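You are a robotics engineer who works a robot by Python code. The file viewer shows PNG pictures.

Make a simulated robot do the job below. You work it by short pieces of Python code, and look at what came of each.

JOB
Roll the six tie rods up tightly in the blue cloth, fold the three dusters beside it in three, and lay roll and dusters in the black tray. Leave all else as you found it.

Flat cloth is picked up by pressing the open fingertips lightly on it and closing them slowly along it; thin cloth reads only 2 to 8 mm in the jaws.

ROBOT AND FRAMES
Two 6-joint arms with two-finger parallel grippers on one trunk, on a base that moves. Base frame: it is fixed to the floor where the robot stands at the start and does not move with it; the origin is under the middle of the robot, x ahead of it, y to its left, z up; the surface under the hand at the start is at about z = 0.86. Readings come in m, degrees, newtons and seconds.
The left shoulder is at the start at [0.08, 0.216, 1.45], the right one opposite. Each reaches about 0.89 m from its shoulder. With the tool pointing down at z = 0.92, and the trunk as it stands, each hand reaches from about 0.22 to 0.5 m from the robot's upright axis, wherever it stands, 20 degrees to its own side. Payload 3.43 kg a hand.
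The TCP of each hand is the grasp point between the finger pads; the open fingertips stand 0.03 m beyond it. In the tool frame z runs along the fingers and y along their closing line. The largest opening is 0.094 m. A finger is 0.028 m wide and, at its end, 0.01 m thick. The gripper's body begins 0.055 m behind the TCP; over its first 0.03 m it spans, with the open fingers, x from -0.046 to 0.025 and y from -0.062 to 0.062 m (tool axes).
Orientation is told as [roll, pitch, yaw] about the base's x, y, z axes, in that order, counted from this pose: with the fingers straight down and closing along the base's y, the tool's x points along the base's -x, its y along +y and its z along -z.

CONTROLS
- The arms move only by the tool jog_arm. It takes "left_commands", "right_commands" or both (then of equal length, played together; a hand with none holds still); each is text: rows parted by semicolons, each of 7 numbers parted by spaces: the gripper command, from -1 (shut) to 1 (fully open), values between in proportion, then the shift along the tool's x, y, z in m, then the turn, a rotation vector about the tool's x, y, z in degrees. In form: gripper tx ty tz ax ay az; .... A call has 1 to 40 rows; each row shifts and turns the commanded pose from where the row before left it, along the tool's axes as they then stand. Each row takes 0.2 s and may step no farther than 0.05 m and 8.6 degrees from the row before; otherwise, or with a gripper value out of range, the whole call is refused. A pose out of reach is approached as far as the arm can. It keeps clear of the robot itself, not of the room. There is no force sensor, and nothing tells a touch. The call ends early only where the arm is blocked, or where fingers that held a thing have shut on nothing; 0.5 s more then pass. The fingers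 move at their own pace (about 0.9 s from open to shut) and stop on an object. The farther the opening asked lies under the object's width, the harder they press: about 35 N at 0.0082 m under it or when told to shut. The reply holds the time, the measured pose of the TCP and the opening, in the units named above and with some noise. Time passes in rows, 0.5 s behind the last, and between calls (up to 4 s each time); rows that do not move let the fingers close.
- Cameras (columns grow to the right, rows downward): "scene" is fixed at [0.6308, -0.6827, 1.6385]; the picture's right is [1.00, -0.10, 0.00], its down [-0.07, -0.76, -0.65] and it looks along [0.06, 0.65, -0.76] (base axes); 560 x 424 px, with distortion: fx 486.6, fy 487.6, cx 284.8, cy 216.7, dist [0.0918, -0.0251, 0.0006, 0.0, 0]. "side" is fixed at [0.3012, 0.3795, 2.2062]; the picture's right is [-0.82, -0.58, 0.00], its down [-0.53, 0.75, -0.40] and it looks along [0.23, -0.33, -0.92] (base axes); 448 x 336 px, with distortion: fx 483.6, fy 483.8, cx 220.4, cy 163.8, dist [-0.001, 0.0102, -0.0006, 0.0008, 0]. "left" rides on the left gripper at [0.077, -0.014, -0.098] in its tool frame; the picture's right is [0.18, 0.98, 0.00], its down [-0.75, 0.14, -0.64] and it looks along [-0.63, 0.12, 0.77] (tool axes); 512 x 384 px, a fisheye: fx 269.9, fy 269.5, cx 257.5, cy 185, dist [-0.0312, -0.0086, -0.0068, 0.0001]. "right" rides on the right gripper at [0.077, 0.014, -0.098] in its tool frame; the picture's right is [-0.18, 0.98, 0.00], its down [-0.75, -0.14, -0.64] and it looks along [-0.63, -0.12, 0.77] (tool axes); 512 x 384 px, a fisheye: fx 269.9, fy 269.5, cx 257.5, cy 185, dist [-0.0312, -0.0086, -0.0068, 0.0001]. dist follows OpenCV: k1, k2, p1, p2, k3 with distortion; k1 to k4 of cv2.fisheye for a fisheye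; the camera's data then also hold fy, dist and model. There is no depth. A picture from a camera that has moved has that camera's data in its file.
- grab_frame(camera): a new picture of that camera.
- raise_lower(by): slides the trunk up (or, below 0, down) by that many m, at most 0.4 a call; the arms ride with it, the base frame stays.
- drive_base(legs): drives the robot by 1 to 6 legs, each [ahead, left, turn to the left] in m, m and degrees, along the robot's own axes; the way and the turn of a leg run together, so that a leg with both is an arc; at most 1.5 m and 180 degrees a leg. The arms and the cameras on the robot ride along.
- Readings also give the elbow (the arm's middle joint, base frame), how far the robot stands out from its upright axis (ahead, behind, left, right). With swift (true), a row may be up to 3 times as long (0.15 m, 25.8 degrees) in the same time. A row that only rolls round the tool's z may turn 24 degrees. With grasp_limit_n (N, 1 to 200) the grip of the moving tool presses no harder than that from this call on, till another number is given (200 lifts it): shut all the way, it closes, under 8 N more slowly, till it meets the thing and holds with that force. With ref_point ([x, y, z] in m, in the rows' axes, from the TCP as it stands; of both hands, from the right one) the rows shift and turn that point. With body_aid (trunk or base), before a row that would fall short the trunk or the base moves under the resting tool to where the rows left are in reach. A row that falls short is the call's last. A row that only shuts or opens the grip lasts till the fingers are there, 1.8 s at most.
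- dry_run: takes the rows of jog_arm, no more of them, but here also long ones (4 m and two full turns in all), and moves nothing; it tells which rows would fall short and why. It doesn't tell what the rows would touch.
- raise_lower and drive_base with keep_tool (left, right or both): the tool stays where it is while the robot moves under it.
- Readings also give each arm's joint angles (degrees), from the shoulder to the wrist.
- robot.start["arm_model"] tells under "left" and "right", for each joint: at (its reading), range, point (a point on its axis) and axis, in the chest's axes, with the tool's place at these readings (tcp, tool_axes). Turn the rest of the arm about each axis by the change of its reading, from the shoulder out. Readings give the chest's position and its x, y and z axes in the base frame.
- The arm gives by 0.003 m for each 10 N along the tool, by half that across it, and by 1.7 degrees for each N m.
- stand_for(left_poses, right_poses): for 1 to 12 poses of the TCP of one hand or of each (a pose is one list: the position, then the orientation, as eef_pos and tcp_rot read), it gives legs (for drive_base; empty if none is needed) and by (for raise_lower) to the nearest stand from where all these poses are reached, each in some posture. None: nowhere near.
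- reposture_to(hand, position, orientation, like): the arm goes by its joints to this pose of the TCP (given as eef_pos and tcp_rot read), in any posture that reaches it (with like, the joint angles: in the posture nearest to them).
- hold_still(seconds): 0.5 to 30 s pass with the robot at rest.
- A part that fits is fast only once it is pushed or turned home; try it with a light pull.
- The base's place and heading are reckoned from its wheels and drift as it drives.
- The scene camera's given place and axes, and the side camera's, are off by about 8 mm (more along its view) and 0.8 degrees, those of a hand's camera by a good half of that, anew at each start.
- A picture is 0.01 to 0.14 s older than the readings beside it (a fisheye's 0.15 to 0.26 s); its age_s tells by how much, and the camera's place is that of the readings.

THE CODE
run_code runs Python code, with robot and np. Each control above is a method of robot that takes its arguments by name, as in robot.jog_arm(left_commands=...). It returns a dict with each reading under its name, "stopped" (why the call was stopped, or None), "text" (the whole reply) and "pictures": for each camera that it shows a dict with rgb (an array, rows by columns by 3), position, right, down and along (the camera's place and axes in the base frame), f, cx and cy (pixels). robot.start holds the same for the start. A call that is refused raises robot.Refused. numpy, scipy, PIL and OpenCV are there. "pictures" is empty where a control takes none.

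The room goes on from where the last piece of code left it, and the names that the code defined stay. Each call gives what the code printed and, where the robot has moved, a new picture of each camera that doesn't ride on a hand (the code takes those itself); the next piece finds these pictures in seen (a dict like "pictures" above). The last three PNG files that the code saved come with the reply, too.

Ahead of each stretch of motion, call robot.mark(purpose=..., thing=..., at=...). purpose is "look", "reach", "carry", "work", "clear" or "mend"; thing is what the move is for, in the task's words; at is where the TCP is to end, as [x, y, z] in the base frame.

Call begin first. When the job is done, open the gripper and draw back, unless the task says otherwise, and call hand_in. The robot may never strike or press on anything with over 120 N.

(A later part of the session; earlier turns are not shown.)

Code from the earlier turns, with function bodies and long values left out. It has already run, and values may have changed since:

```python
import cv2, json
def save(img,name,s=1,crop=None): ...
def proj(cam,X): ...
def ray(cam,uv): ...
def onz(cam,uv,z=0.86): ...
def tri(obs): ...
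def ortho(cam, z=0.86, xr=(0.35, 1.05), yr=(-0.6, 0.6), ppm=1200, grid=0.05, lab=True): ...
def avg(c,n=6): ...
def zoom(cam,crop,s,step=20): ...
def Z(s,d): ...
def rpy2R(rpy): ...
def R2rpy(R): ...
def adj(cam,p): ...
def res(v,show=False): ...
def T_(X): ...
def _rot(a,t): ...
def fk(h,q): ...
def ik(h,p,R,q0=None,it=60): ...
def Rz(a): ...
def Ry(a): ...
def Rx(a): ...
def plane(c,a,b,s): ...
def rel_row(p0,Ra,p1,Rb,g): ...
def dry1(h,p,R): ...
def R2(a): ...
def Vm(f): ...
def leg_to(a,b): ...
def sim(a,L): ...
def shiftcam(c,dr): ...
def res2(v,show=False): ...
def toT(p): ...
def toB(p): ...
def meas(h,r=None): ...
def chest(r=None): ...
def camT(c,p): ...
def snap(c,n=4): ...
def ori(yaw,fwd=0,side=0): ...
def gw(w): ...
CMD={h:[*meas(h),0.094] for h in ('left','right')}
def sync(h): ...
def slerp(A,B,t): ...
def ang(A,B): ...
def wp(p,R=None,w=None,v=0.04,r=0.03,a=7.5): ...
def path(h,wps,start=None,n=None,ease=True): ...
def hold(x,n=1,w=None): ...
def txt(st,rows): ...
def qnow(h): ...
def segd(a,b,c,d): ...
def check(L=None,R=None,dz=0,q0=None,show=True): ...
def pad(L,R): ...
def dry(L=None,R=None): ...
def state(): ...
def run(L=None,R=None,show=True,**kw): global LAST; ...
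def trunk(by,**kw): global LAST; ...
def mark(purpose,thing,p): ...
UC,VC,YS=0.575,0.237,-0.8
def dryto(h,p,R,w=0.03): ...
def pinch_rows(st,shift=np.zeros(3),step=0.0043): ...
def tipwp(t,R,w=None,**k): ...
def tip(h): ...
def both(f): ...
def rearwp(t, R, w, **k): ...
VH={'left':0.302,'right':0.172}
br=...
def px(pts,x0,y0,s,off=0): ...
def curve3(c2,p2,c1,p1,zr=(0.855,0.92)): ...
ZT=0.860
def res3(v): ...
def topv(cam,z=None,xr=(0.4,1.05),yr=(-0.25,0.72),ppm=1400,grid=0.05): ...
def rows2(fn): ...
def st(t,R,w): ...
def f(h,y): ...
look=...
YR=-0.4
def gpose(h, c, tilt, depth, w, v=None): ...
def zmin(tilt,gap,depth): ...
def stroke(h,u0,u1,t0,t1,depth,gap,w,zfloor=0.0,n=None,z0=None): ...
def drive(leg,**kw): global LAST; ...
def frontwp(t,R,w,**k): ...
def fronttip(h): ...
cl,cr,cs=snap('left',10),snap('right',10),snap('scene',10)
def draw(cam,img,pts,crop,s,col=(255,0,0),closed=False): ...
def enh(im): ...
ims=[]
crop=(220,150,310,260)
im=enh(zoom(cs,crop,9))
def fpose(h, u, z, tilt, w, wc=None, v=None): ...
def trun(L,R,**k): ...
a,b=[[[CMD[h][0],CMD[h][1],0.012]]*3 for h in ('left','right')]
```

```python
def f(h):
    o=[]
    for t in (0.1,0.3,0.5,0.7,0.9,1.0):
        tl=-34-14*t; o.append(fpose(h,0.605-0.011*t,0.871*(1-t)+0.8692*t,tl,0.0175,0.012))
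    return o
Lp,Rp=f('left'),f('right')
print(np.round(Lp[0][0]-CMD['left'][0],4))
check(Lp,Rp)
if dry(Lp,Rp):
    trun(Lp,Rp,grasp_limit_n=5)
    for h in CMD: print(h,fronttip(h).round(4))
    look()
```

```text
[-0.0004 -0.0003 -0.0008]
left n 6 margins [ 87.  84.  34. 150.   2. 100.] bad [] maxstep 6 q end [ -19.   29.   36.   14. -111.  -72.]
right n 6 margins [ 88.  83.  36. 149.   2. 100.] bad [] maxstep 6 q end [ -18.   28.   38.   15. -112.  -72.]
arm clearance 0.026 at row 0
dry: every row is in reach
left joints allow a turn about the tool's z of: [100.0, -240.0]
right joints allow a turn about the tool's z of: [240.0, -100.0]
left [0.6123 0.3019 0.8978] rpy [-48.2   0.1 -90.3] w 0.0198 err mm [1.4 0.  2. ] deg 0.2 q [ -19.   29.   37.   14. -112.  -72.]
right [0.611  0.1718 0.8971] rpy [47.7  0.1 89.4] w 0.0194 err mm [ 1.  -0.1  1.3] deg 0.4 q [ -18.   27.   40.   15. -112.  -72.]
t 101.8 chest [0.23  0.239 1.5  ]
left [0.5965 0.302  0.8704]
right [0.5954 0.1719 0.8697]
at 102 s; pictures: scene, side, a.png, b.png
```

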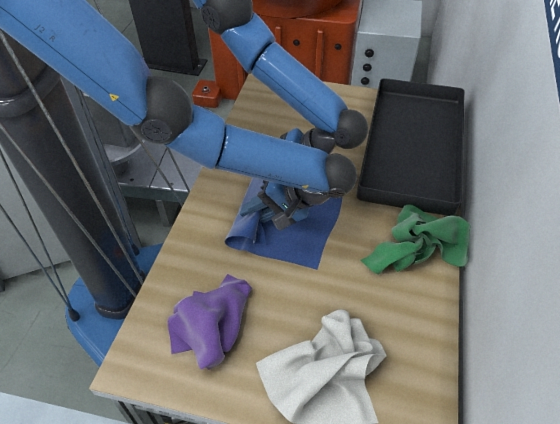

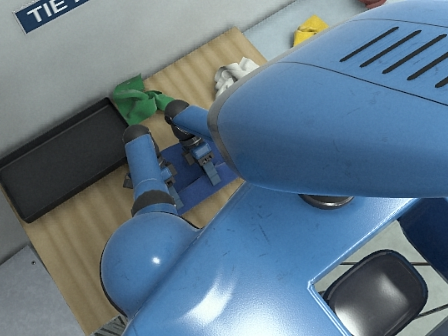

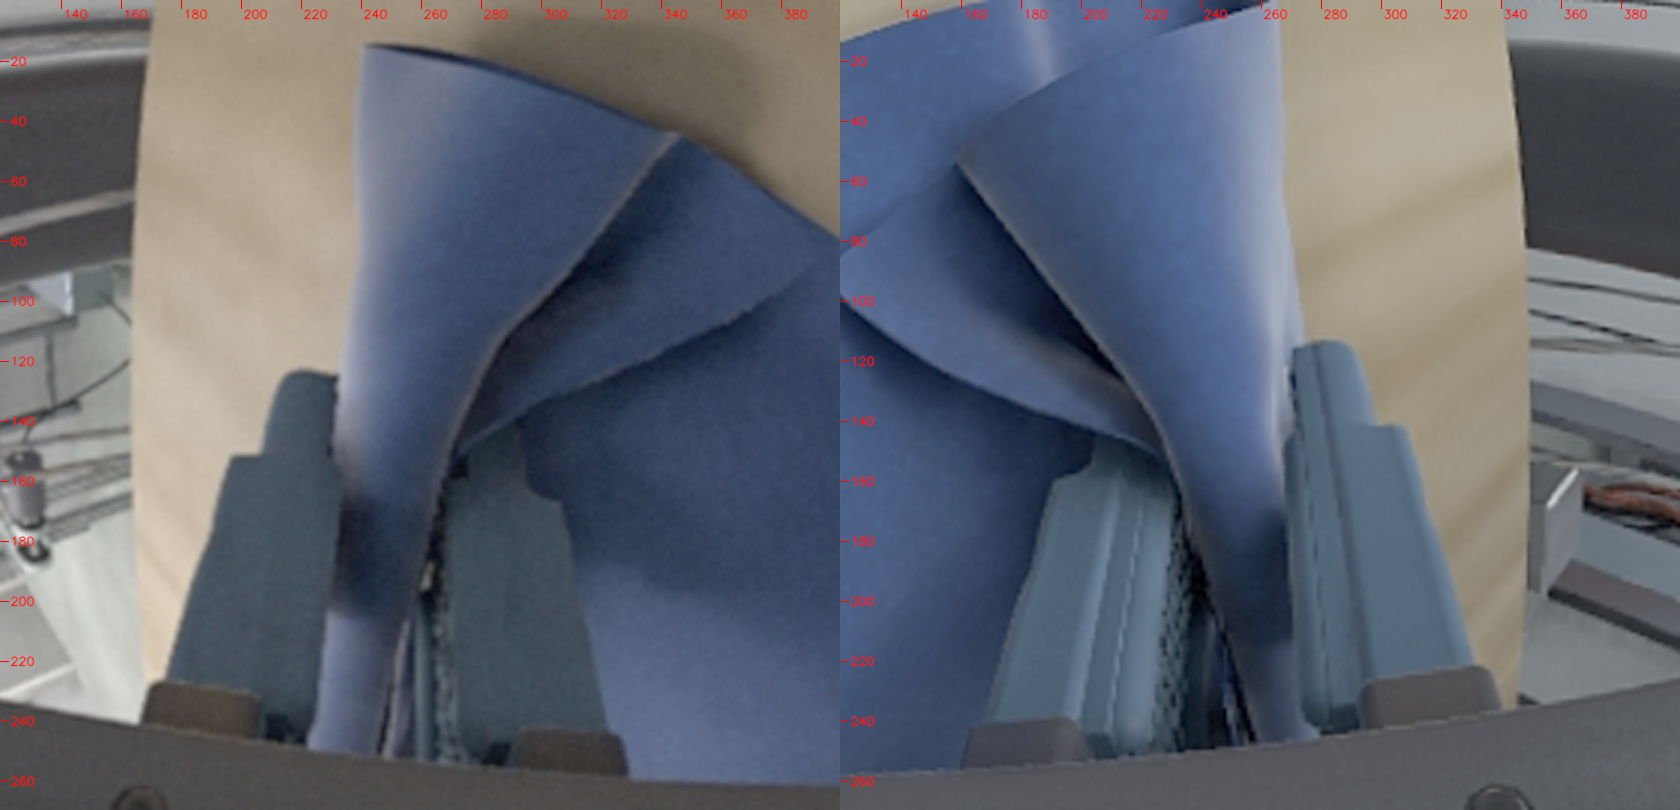

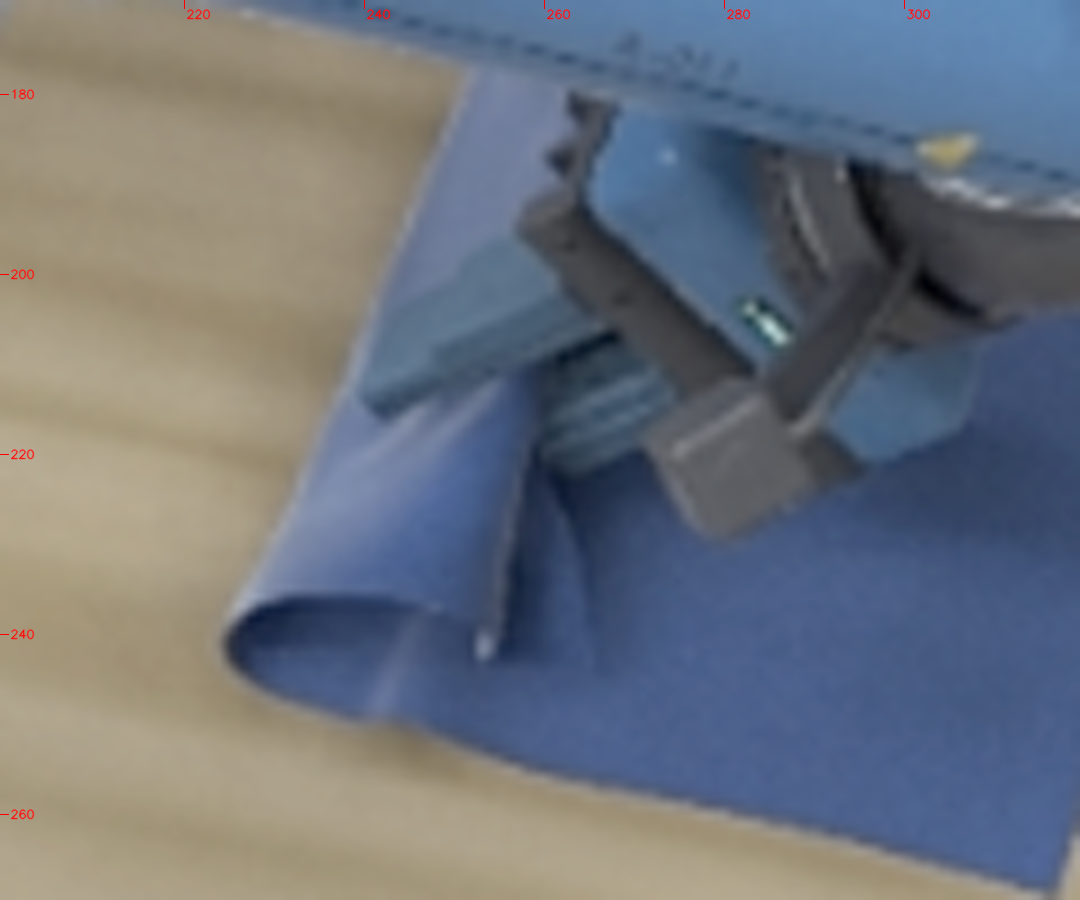

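```python
def f(h):
    sg=1 if h=='left' else -1; v0=VH[h]
    o=[fpose(h,0.5965,0.8712,-48,0.023)]*2
    for dv,du,dzz,tl in [(0.006,0,0,-48),(0.02,0.001,0,-48),(0.037,0.003,0,-48),(0.056,0.006,0,-48),(0.074,0.012,0.001,-47),(0.088,0.020,0.006,-45),(0.094,0.028,0.016,-40)]:
        o.append(fpose(h,0.5965+du,0.8712+dzz,tl,0.023,v=v0+sg*dv))
    return o
Lp,Rp=f('left'),f('right')
check(Lp,Rp);dry(Lp,Rp)
cp,cR=chest()
for p,R,w in Rp: print(ik('right',cR.T@(p-cp),cR.T@R,qnow('right'))[0].round(1))
```

```text
left n 9 margins [ 88.  86.  36. 149.  -4.  90.] bad [5, 6, 7, 8] maxstep 10 q end [  -7.   20.   59.    5. -119.  -82.]
right n 9 margins [ 89.  85.  38. 149.  -4.  90.] bad [4, 5, 6, 7, 8] maxstep 10 q end [  -7.   19.   60.    5. -119.  -82.]
arm clearance 0.026 at row 0
dry: left hand would fall short: row 8, 9 (row 8: joint 5 at its end (1 is at the shoulder); short by 0.017 m and 2.0 degrees; no clear posture reaches the last pose from here; it does with the base 0.212 m ahead and 0.212 to the left; it does with the tool turned by [-5.0, -14.0, 0.0] degrees about the base axes; with body_aid the robot looks for a place from which the rows are in reach)
right hand would fall short: row 6, 8, 9 (row 6: joint 5 at its end (1 is at the shoulder); short by 0.01 m and 0.0 degrees; no clear posture reaches the last pose from here; it does with the base 0.212 m ahead and -0.212 to the left; it does with the tool turned by [-5.0, -14.0, 0.0] degrees about the base axes; with body_aid the robot looks for a place from which the rows are in reach)
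[ -17.9   27.1   40.3   14.8 -113.1  -71.5]
[ -17.9   27.1   40.3   14.8 -113.1  -71.5]
[ -17.2   26.5   41.2   14.3 -113.6  -72.1]
[ -15.6   25.6   42.7   13.1 -114.6  -73.6]
[ -13.5   24.9   43.8   11.5 -115.4  -75.5]
[ -11.2   24.6   44.4    9.6 -116.   -77.9]
[  -9.    24.    46.1    7.7 -116.5  -80.1]
[  -7.2   22.8   50.2    6.2 -117.6  -81.7]
[  -6.6   19.1   60.4    5.2 -119.1  -82. ]
at 102 s; pictures: scene, side
```

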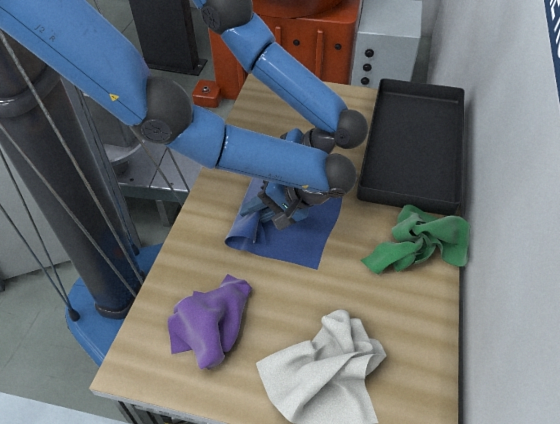

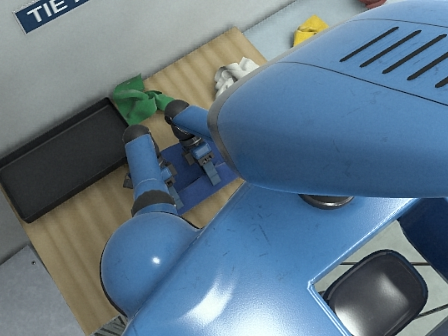

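```python
drive([-0.02,0,0],keep_tool='both')
print([ (meas(h)[0]-CMD[h][0]).round(4) for h in CMD])
def f(h):
    sg=1 if h=='left' else -1; v0=VH[h]
    o=[fpose(h,0.5965,0.8718,-48,0.023)]*2
    for dv,du,dzz,tl in [(0.006,0,0,-48),(0.02,0.0,0,-48),(0.037,0.001,0,-48),(0.056,0.003,0,-48),(0.074,0.010,0.001,-47),(0.088,0.022,0.005,-44),(0.094,0.034,0.010,-39)]:
        o.append(fpose(h,0.5965+du,0.8718+dzz,tl,0.023,v=v0+sg*dv))
    return o
Lp,Rp=f('left'),f('right')
check(Lp,Rp);dry(Lp,Rp)
```

```text
left [0.6117 0.302  0.8971] rpy [-48.1   0.  -90.2] w 0.0198 err mm [0.8 0.1 1.3] deg 0.2 q [ -18.   38.   19.   13. -104.  -75.]
right [0.6104 0.1718 0.8963] rpy [47.8  0.1 89.4] w 0.0194 err mm [ 0.4 -0.1  0.5] deg 0.3 q [ -17.   35.   26.   14. -106.  -74.]
t 103.7 chest [0.209 0.238 1.5  ]
[array([0.0008, 0.0001, 0.0013]), array([ 0.0004, -0.0001,  0.0005])]
left n 9 margins [ 89.  88.  22. 151.   1.  89.] bad [] maxstep 9 q end [  -7.   25.   50.    5. -114.  -83.]
right n 9 margins [ 90.  90.  25. 150.   0.  89.] bad [] maxstep 9 q end [  -6.   24.   52.    5. -115.  -83.]
arm clearance 0.026 at row 0
dry: every row is in reach
at 104 s; pictures: scene, side
```

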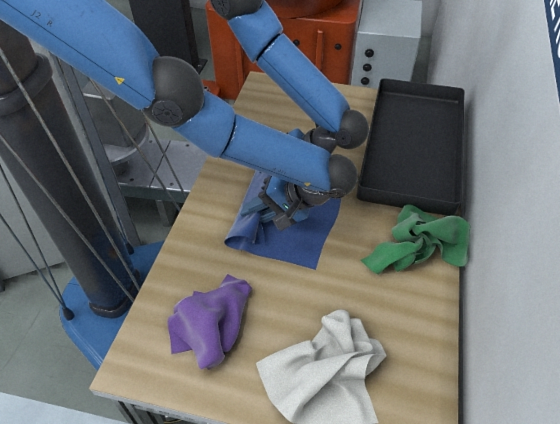

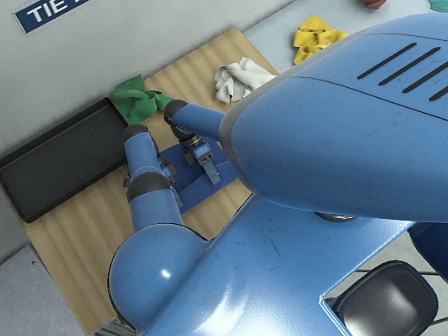

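```python
for h in CMD: sync(h)
Lp,Rp=f('left'),f('right')
if dry(Lp,Rp):
    mark('work','blue cloth with tie rods',Rp[-1][0])
    trun(Lp,Rp)
    cl,cr,cs=snap('left',5),snap('right',5),snap('scene',6)
    save(br(np.hstack([zoom(cl,(100,0,400,290),3),zoom(cr,(100,0,400,290),3)])),'a.png')
    save(br(zoom(cs,(200,140,350,290),7),1.3),'b.png')
    save(br(zoom(snap('side',8),(120,100,250,240),7),1.3),'c.png')
```

```text
dry: every row is in reach
left joints allow a turn about the tool's z of: [90.0, -250.0]
right joints allow a turn about the tool's z of: [250.0, -90.0]
left [0.6425 0.3964 0.9124] rpy [-39.1   0.  -90.3] w 0.0217 err mm [1.  0.4 0. ] deg 0.1 q [  -7.   25.   50.    5. -114.  -83.]
right [0.6395 0.0782 0.9127] rpy [39.  -0.1 89.5] w 0.0152 err mm [0.2 0.3 0.3] deg 0.2 q [  -6.   24.   52.    5. -115.  -83.]
t 111.4 chest [0.21  0.239 1.5  ]
at 113 s; pictures: scene, side, a.png, b.png, c.png
```

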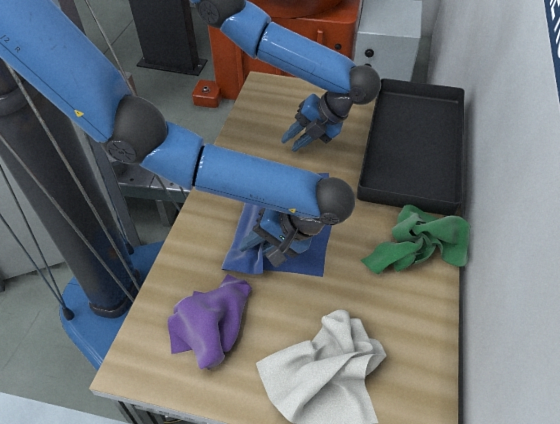

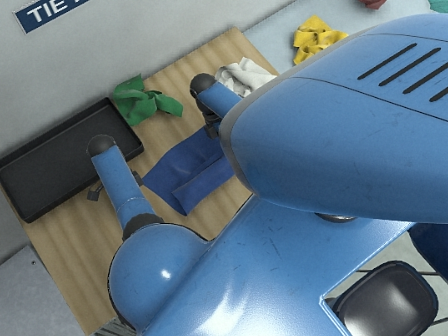

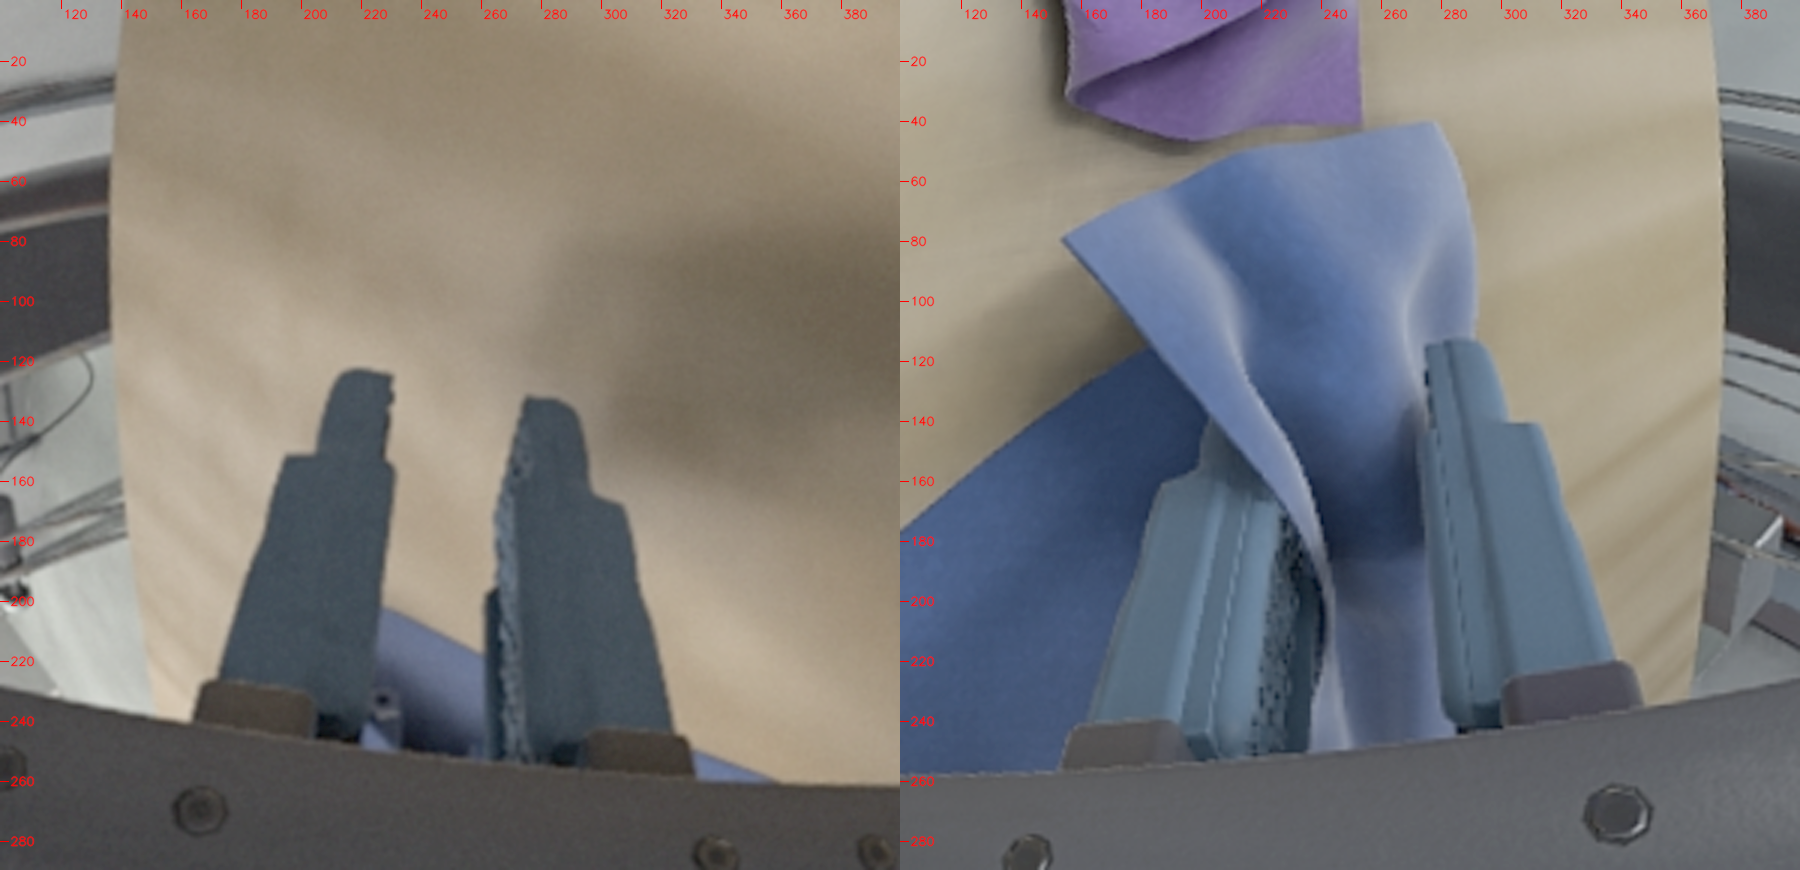

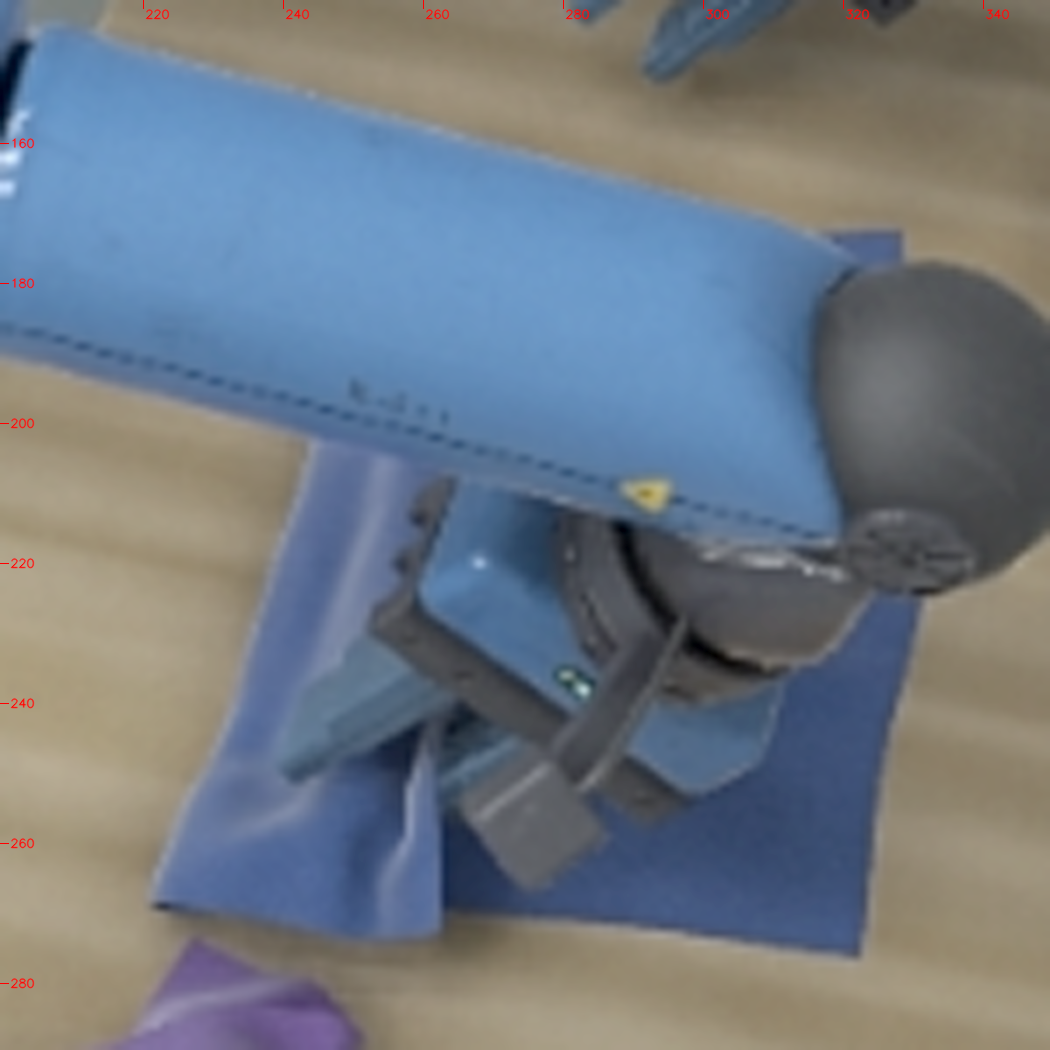

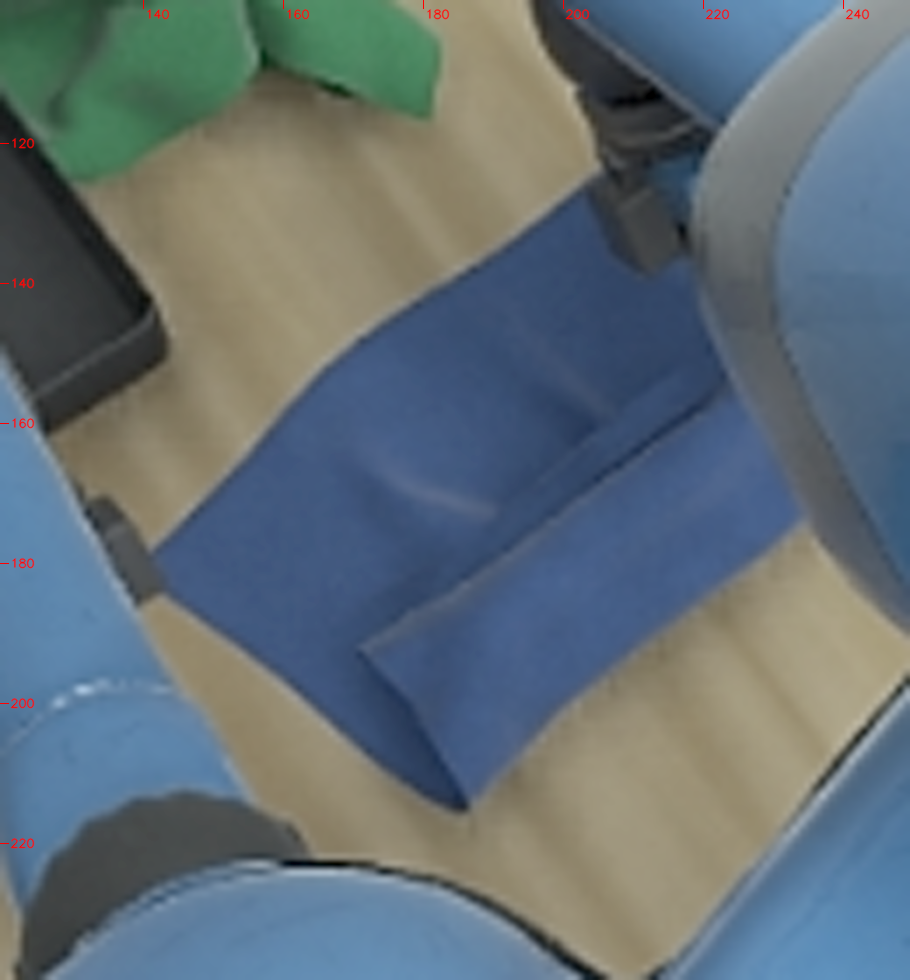

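```python
cl,cr,cs,cd=snap('left',8),snap('right',8),snap('scene',8),snap('side',8)
save(br(np.hstack([topv(cd,0.868,(0.5,0.82),(0.0,0.38),2200,0.02),topv(cs,0.868,(0.5,0.82),(0.0,0.38),2200,0.02)]),1.3),'a.png')
save(br(np.hstack([zoom(cl,(190,180,380,280),5),cv2.resize(zoom(cr,(100,0,400,290),3),(517,500))])),'b.png')
print(onz(cl,(226.8,232.5),0.879),onz(cl,(226.8,232.5),0.867))
```

```text
[0.60989203 0.30182862 0.879     ] [0.60087201 0.28344066 0.867     ]
at 113 s; pictures: a.png, b.png
```

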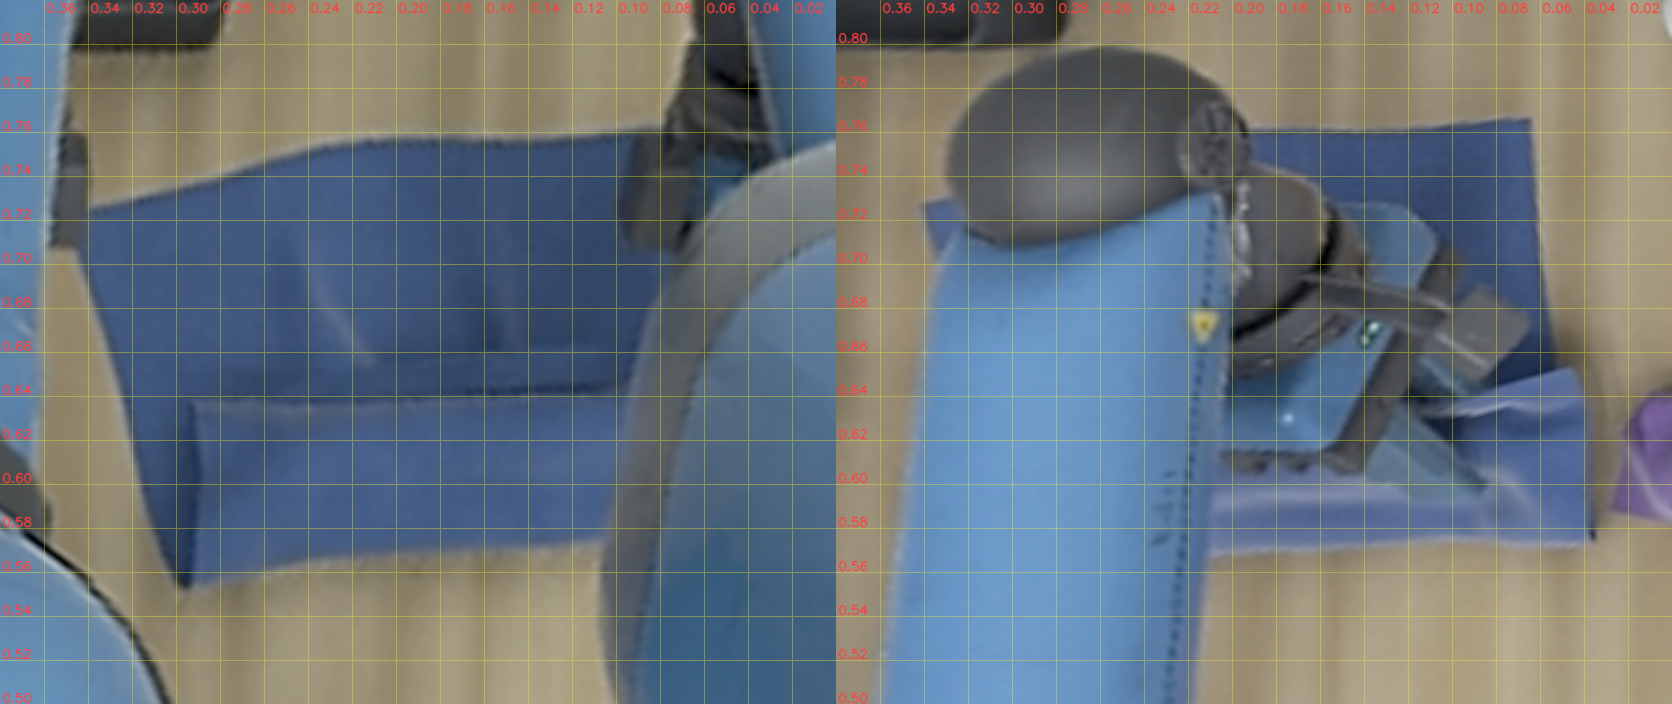

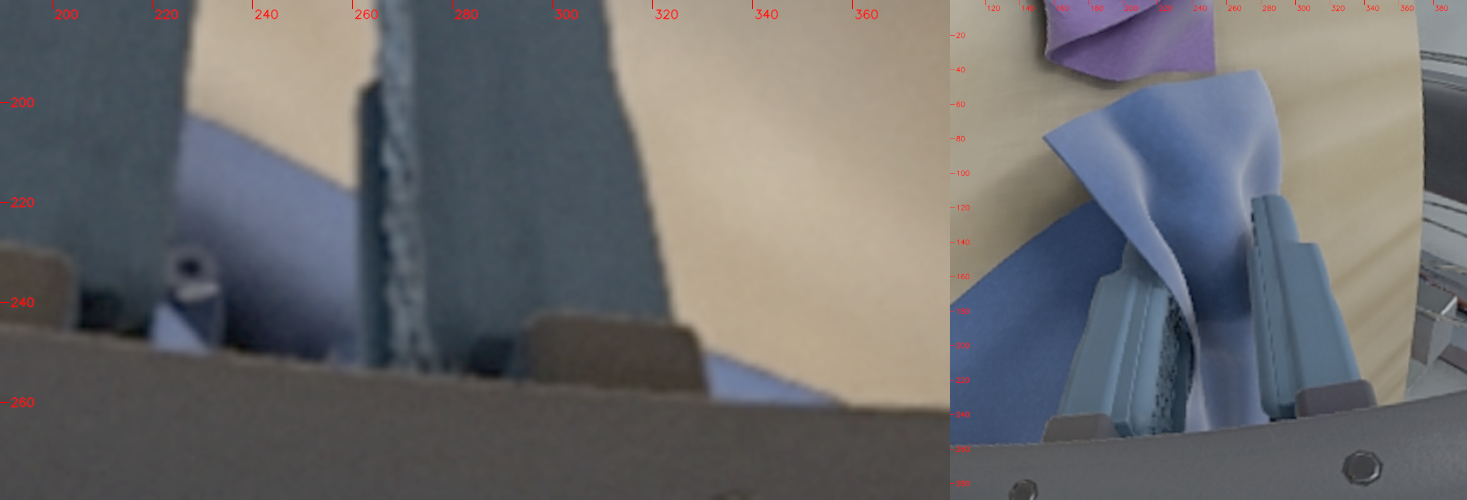

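```python
sync('left');CMD['left'][2]=0.022
Lp=path('left',[tipwp([0.625,0.37,0.905],ori(-90,-12),0.06,v=0.03,r=0.02),tipwp([0.607,0.30,0.912],ori(-90,0),0.09,v=0.03)])
check(Lp,None)
if dry(Lp,None):
    mark('mend','blue cloth with tie rods',Lp[-1][0])
    trun(Lp,None,grasp_limit_n=40)
    cl,cd=snap('left',8),snap('side',8)
    save(br(zoom(cl,(130,60,390,280),5),1.8),'a.png')
    save(br(topv(cl,0.868,(0.53,0.72),(0.16,0.38),4500,0.01),1.6),'b.png')
```

```text
left n 7 margins [ 81.  66.  48. 159.   0.  90.] bad [] maxstep 12 q end [-26.  -0.  99.   0. -98. -64.]
right n 7 margins [101.  90.  50. 159.   0.  89.] bad [] maxstep 0 q end [  -6.   24.   52.    5. -115.  -83.]
arm clearance 0.128 at row 6
dry: every row is in reach
left joints allow a turn about the tool's z of: [100.0, -230.0]
left [0.6055 0.2997 0.9422] rpy [  0.1   0.1 -90.1] w 0.0897 err mm [-1.5 -0.3  0.2] deg 0.2 q [-26.  -1.  99.  -0. -98. -64.]
right [0.6395 0.0781 0.9124] rpy [39.  -0.1 89.5] w 0.0236 err mm [0.1 0.1 0. ] deg 0.2 q [  -6.   24.   52.    5. -115.  -83.]
t 114.8 chest [0.209 0.238 1.5  ]
at 115 s; pictures: scene, side, a.png, b.png
```

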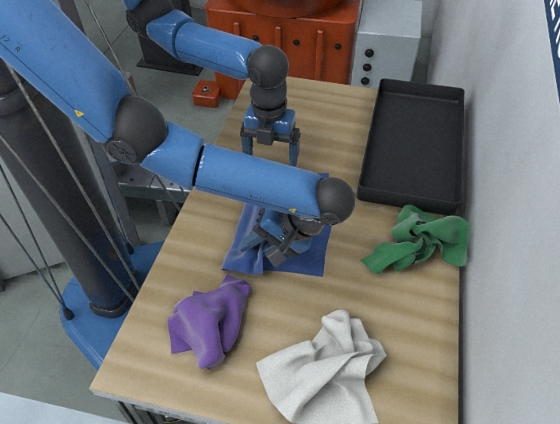

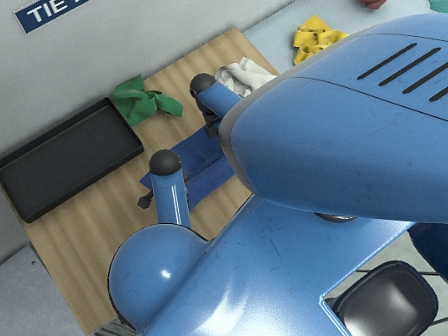

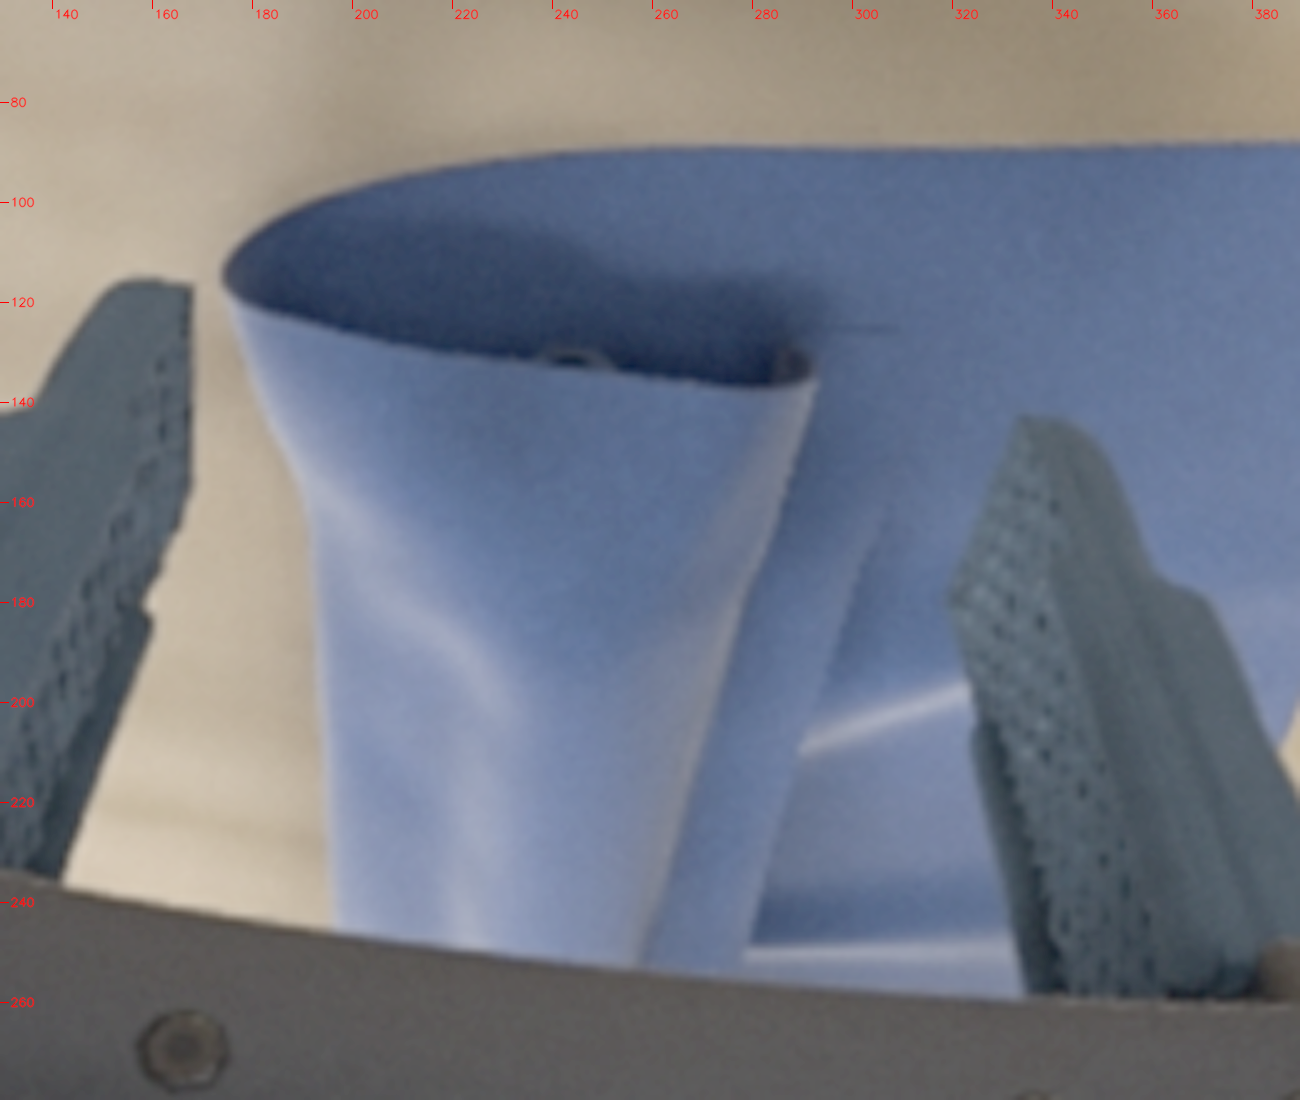

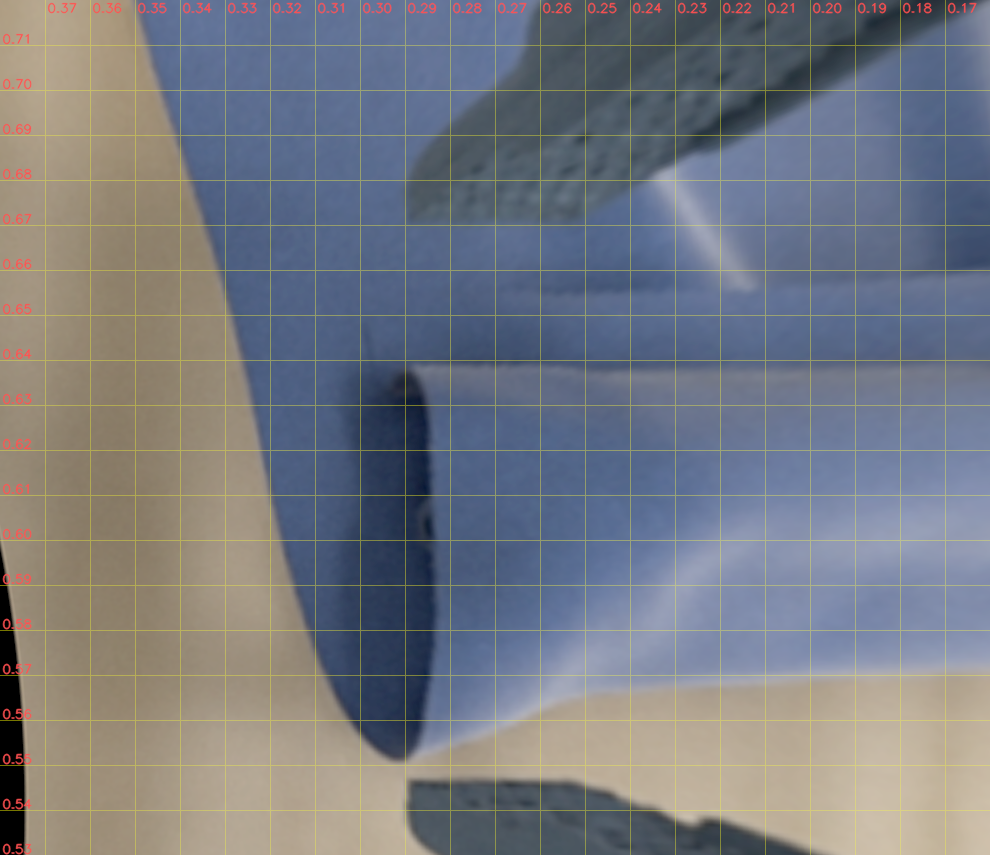

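```python
sync('left');sync('right');CMD['right'][2]=0.0236;CMD['left'][2]=0.09
Rp=[fpose('right',0.631,0.879,-37,0.036,v=0.078),fpose('right',0.633,0.874,-31,0.05,v=0.078),fpose('right',0.637,0.870,-24,0.06,v=0.078),fpose('right',0.643,0.868,-17,0.06,v=0.078),fpose('right',0.652,0.870,-10,0.06,v=0.078),fpose('right',0.660,0.880,-4,0.06,v=0.078),fpose('right',0.665,0.90,0,0.06,v=0.078)]
Rp+=path('right',[tipwp([0.66,0.085,0.92],ori(93),0.05,v=0.025,r=0.02),tipwp([0.735,0.11,0.905],ori(97),0.02,v=0.03)],start=Rp[-1])
Lp=hold(CMD['left'],4)+path('left',[tipwp([0.70,0.305,0.905],ori(-82),0.02,v=0.02)],n=len(Rp)-4)
check(Lp,Rp)
if dry(Lp,Rp):
    mark('mend','blue cloth',Rp[-1][0])
    trun(Lp,Rp,grasp_limit_n=40)
    cl,cr,cs,cd=snap('left',6),snap('right',6),snap('scene',6),snap('side',6)
    save(br(np.hstack([topv(cl,0.864,(0.52,0.82),(0.18,0.40),3300,0.02),topv(cr,0.864,(0.52,0.82),(0.0,0.22),3300,0.02)]),1.5),'a.png')
    save(br(zoom(cs,(200,140,350,290),7),1.3),'b.png')
    save(br(np.hstack([zoom(cl,(0,0,400,290),2),zoom(cr,(112,0,512,290),2)])),'c.png')
```

```text
left n 12 margins [ 81.  65.  48. 164.  17. 108.] bad [] maxstep 3 q end [-20.  13.  81.   0. -94. -62.]
right n 12 margins [ 96.  65.  49. 159.  -0.  86.] bad [0] maxstep 10 q end [-11.  16.  77.  -0. -93. -86.]
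arm clearance 0.094 at row 11
dry: every row is in reach
left joints allow a turn about the tool's z of: [110.0, -230.0]
right joints allow a turn about the tool's z of: [250.0, -80.0]
left [0.7005 0.3053 0.9354] rpy [ -0.1  -0.1 -82.2] w 0.0201 err mm [0.5 0.3 0.4] deg 0.3 q [-20.  13.  81.   0. -94. -62.]
right [0.7351 0.1108 0.9352] rpy [ 0.1  0.1 97. ] w 0.0205 err mm [0.1 0.8 0.2] deg 0.1 q [-11.  16.  77.  -0. -93. -86.]
t 118.2 chest [0.209 0.238 1.5  ]
at 118 s; pictures: scene, side, a.png, b.png, c.png
```

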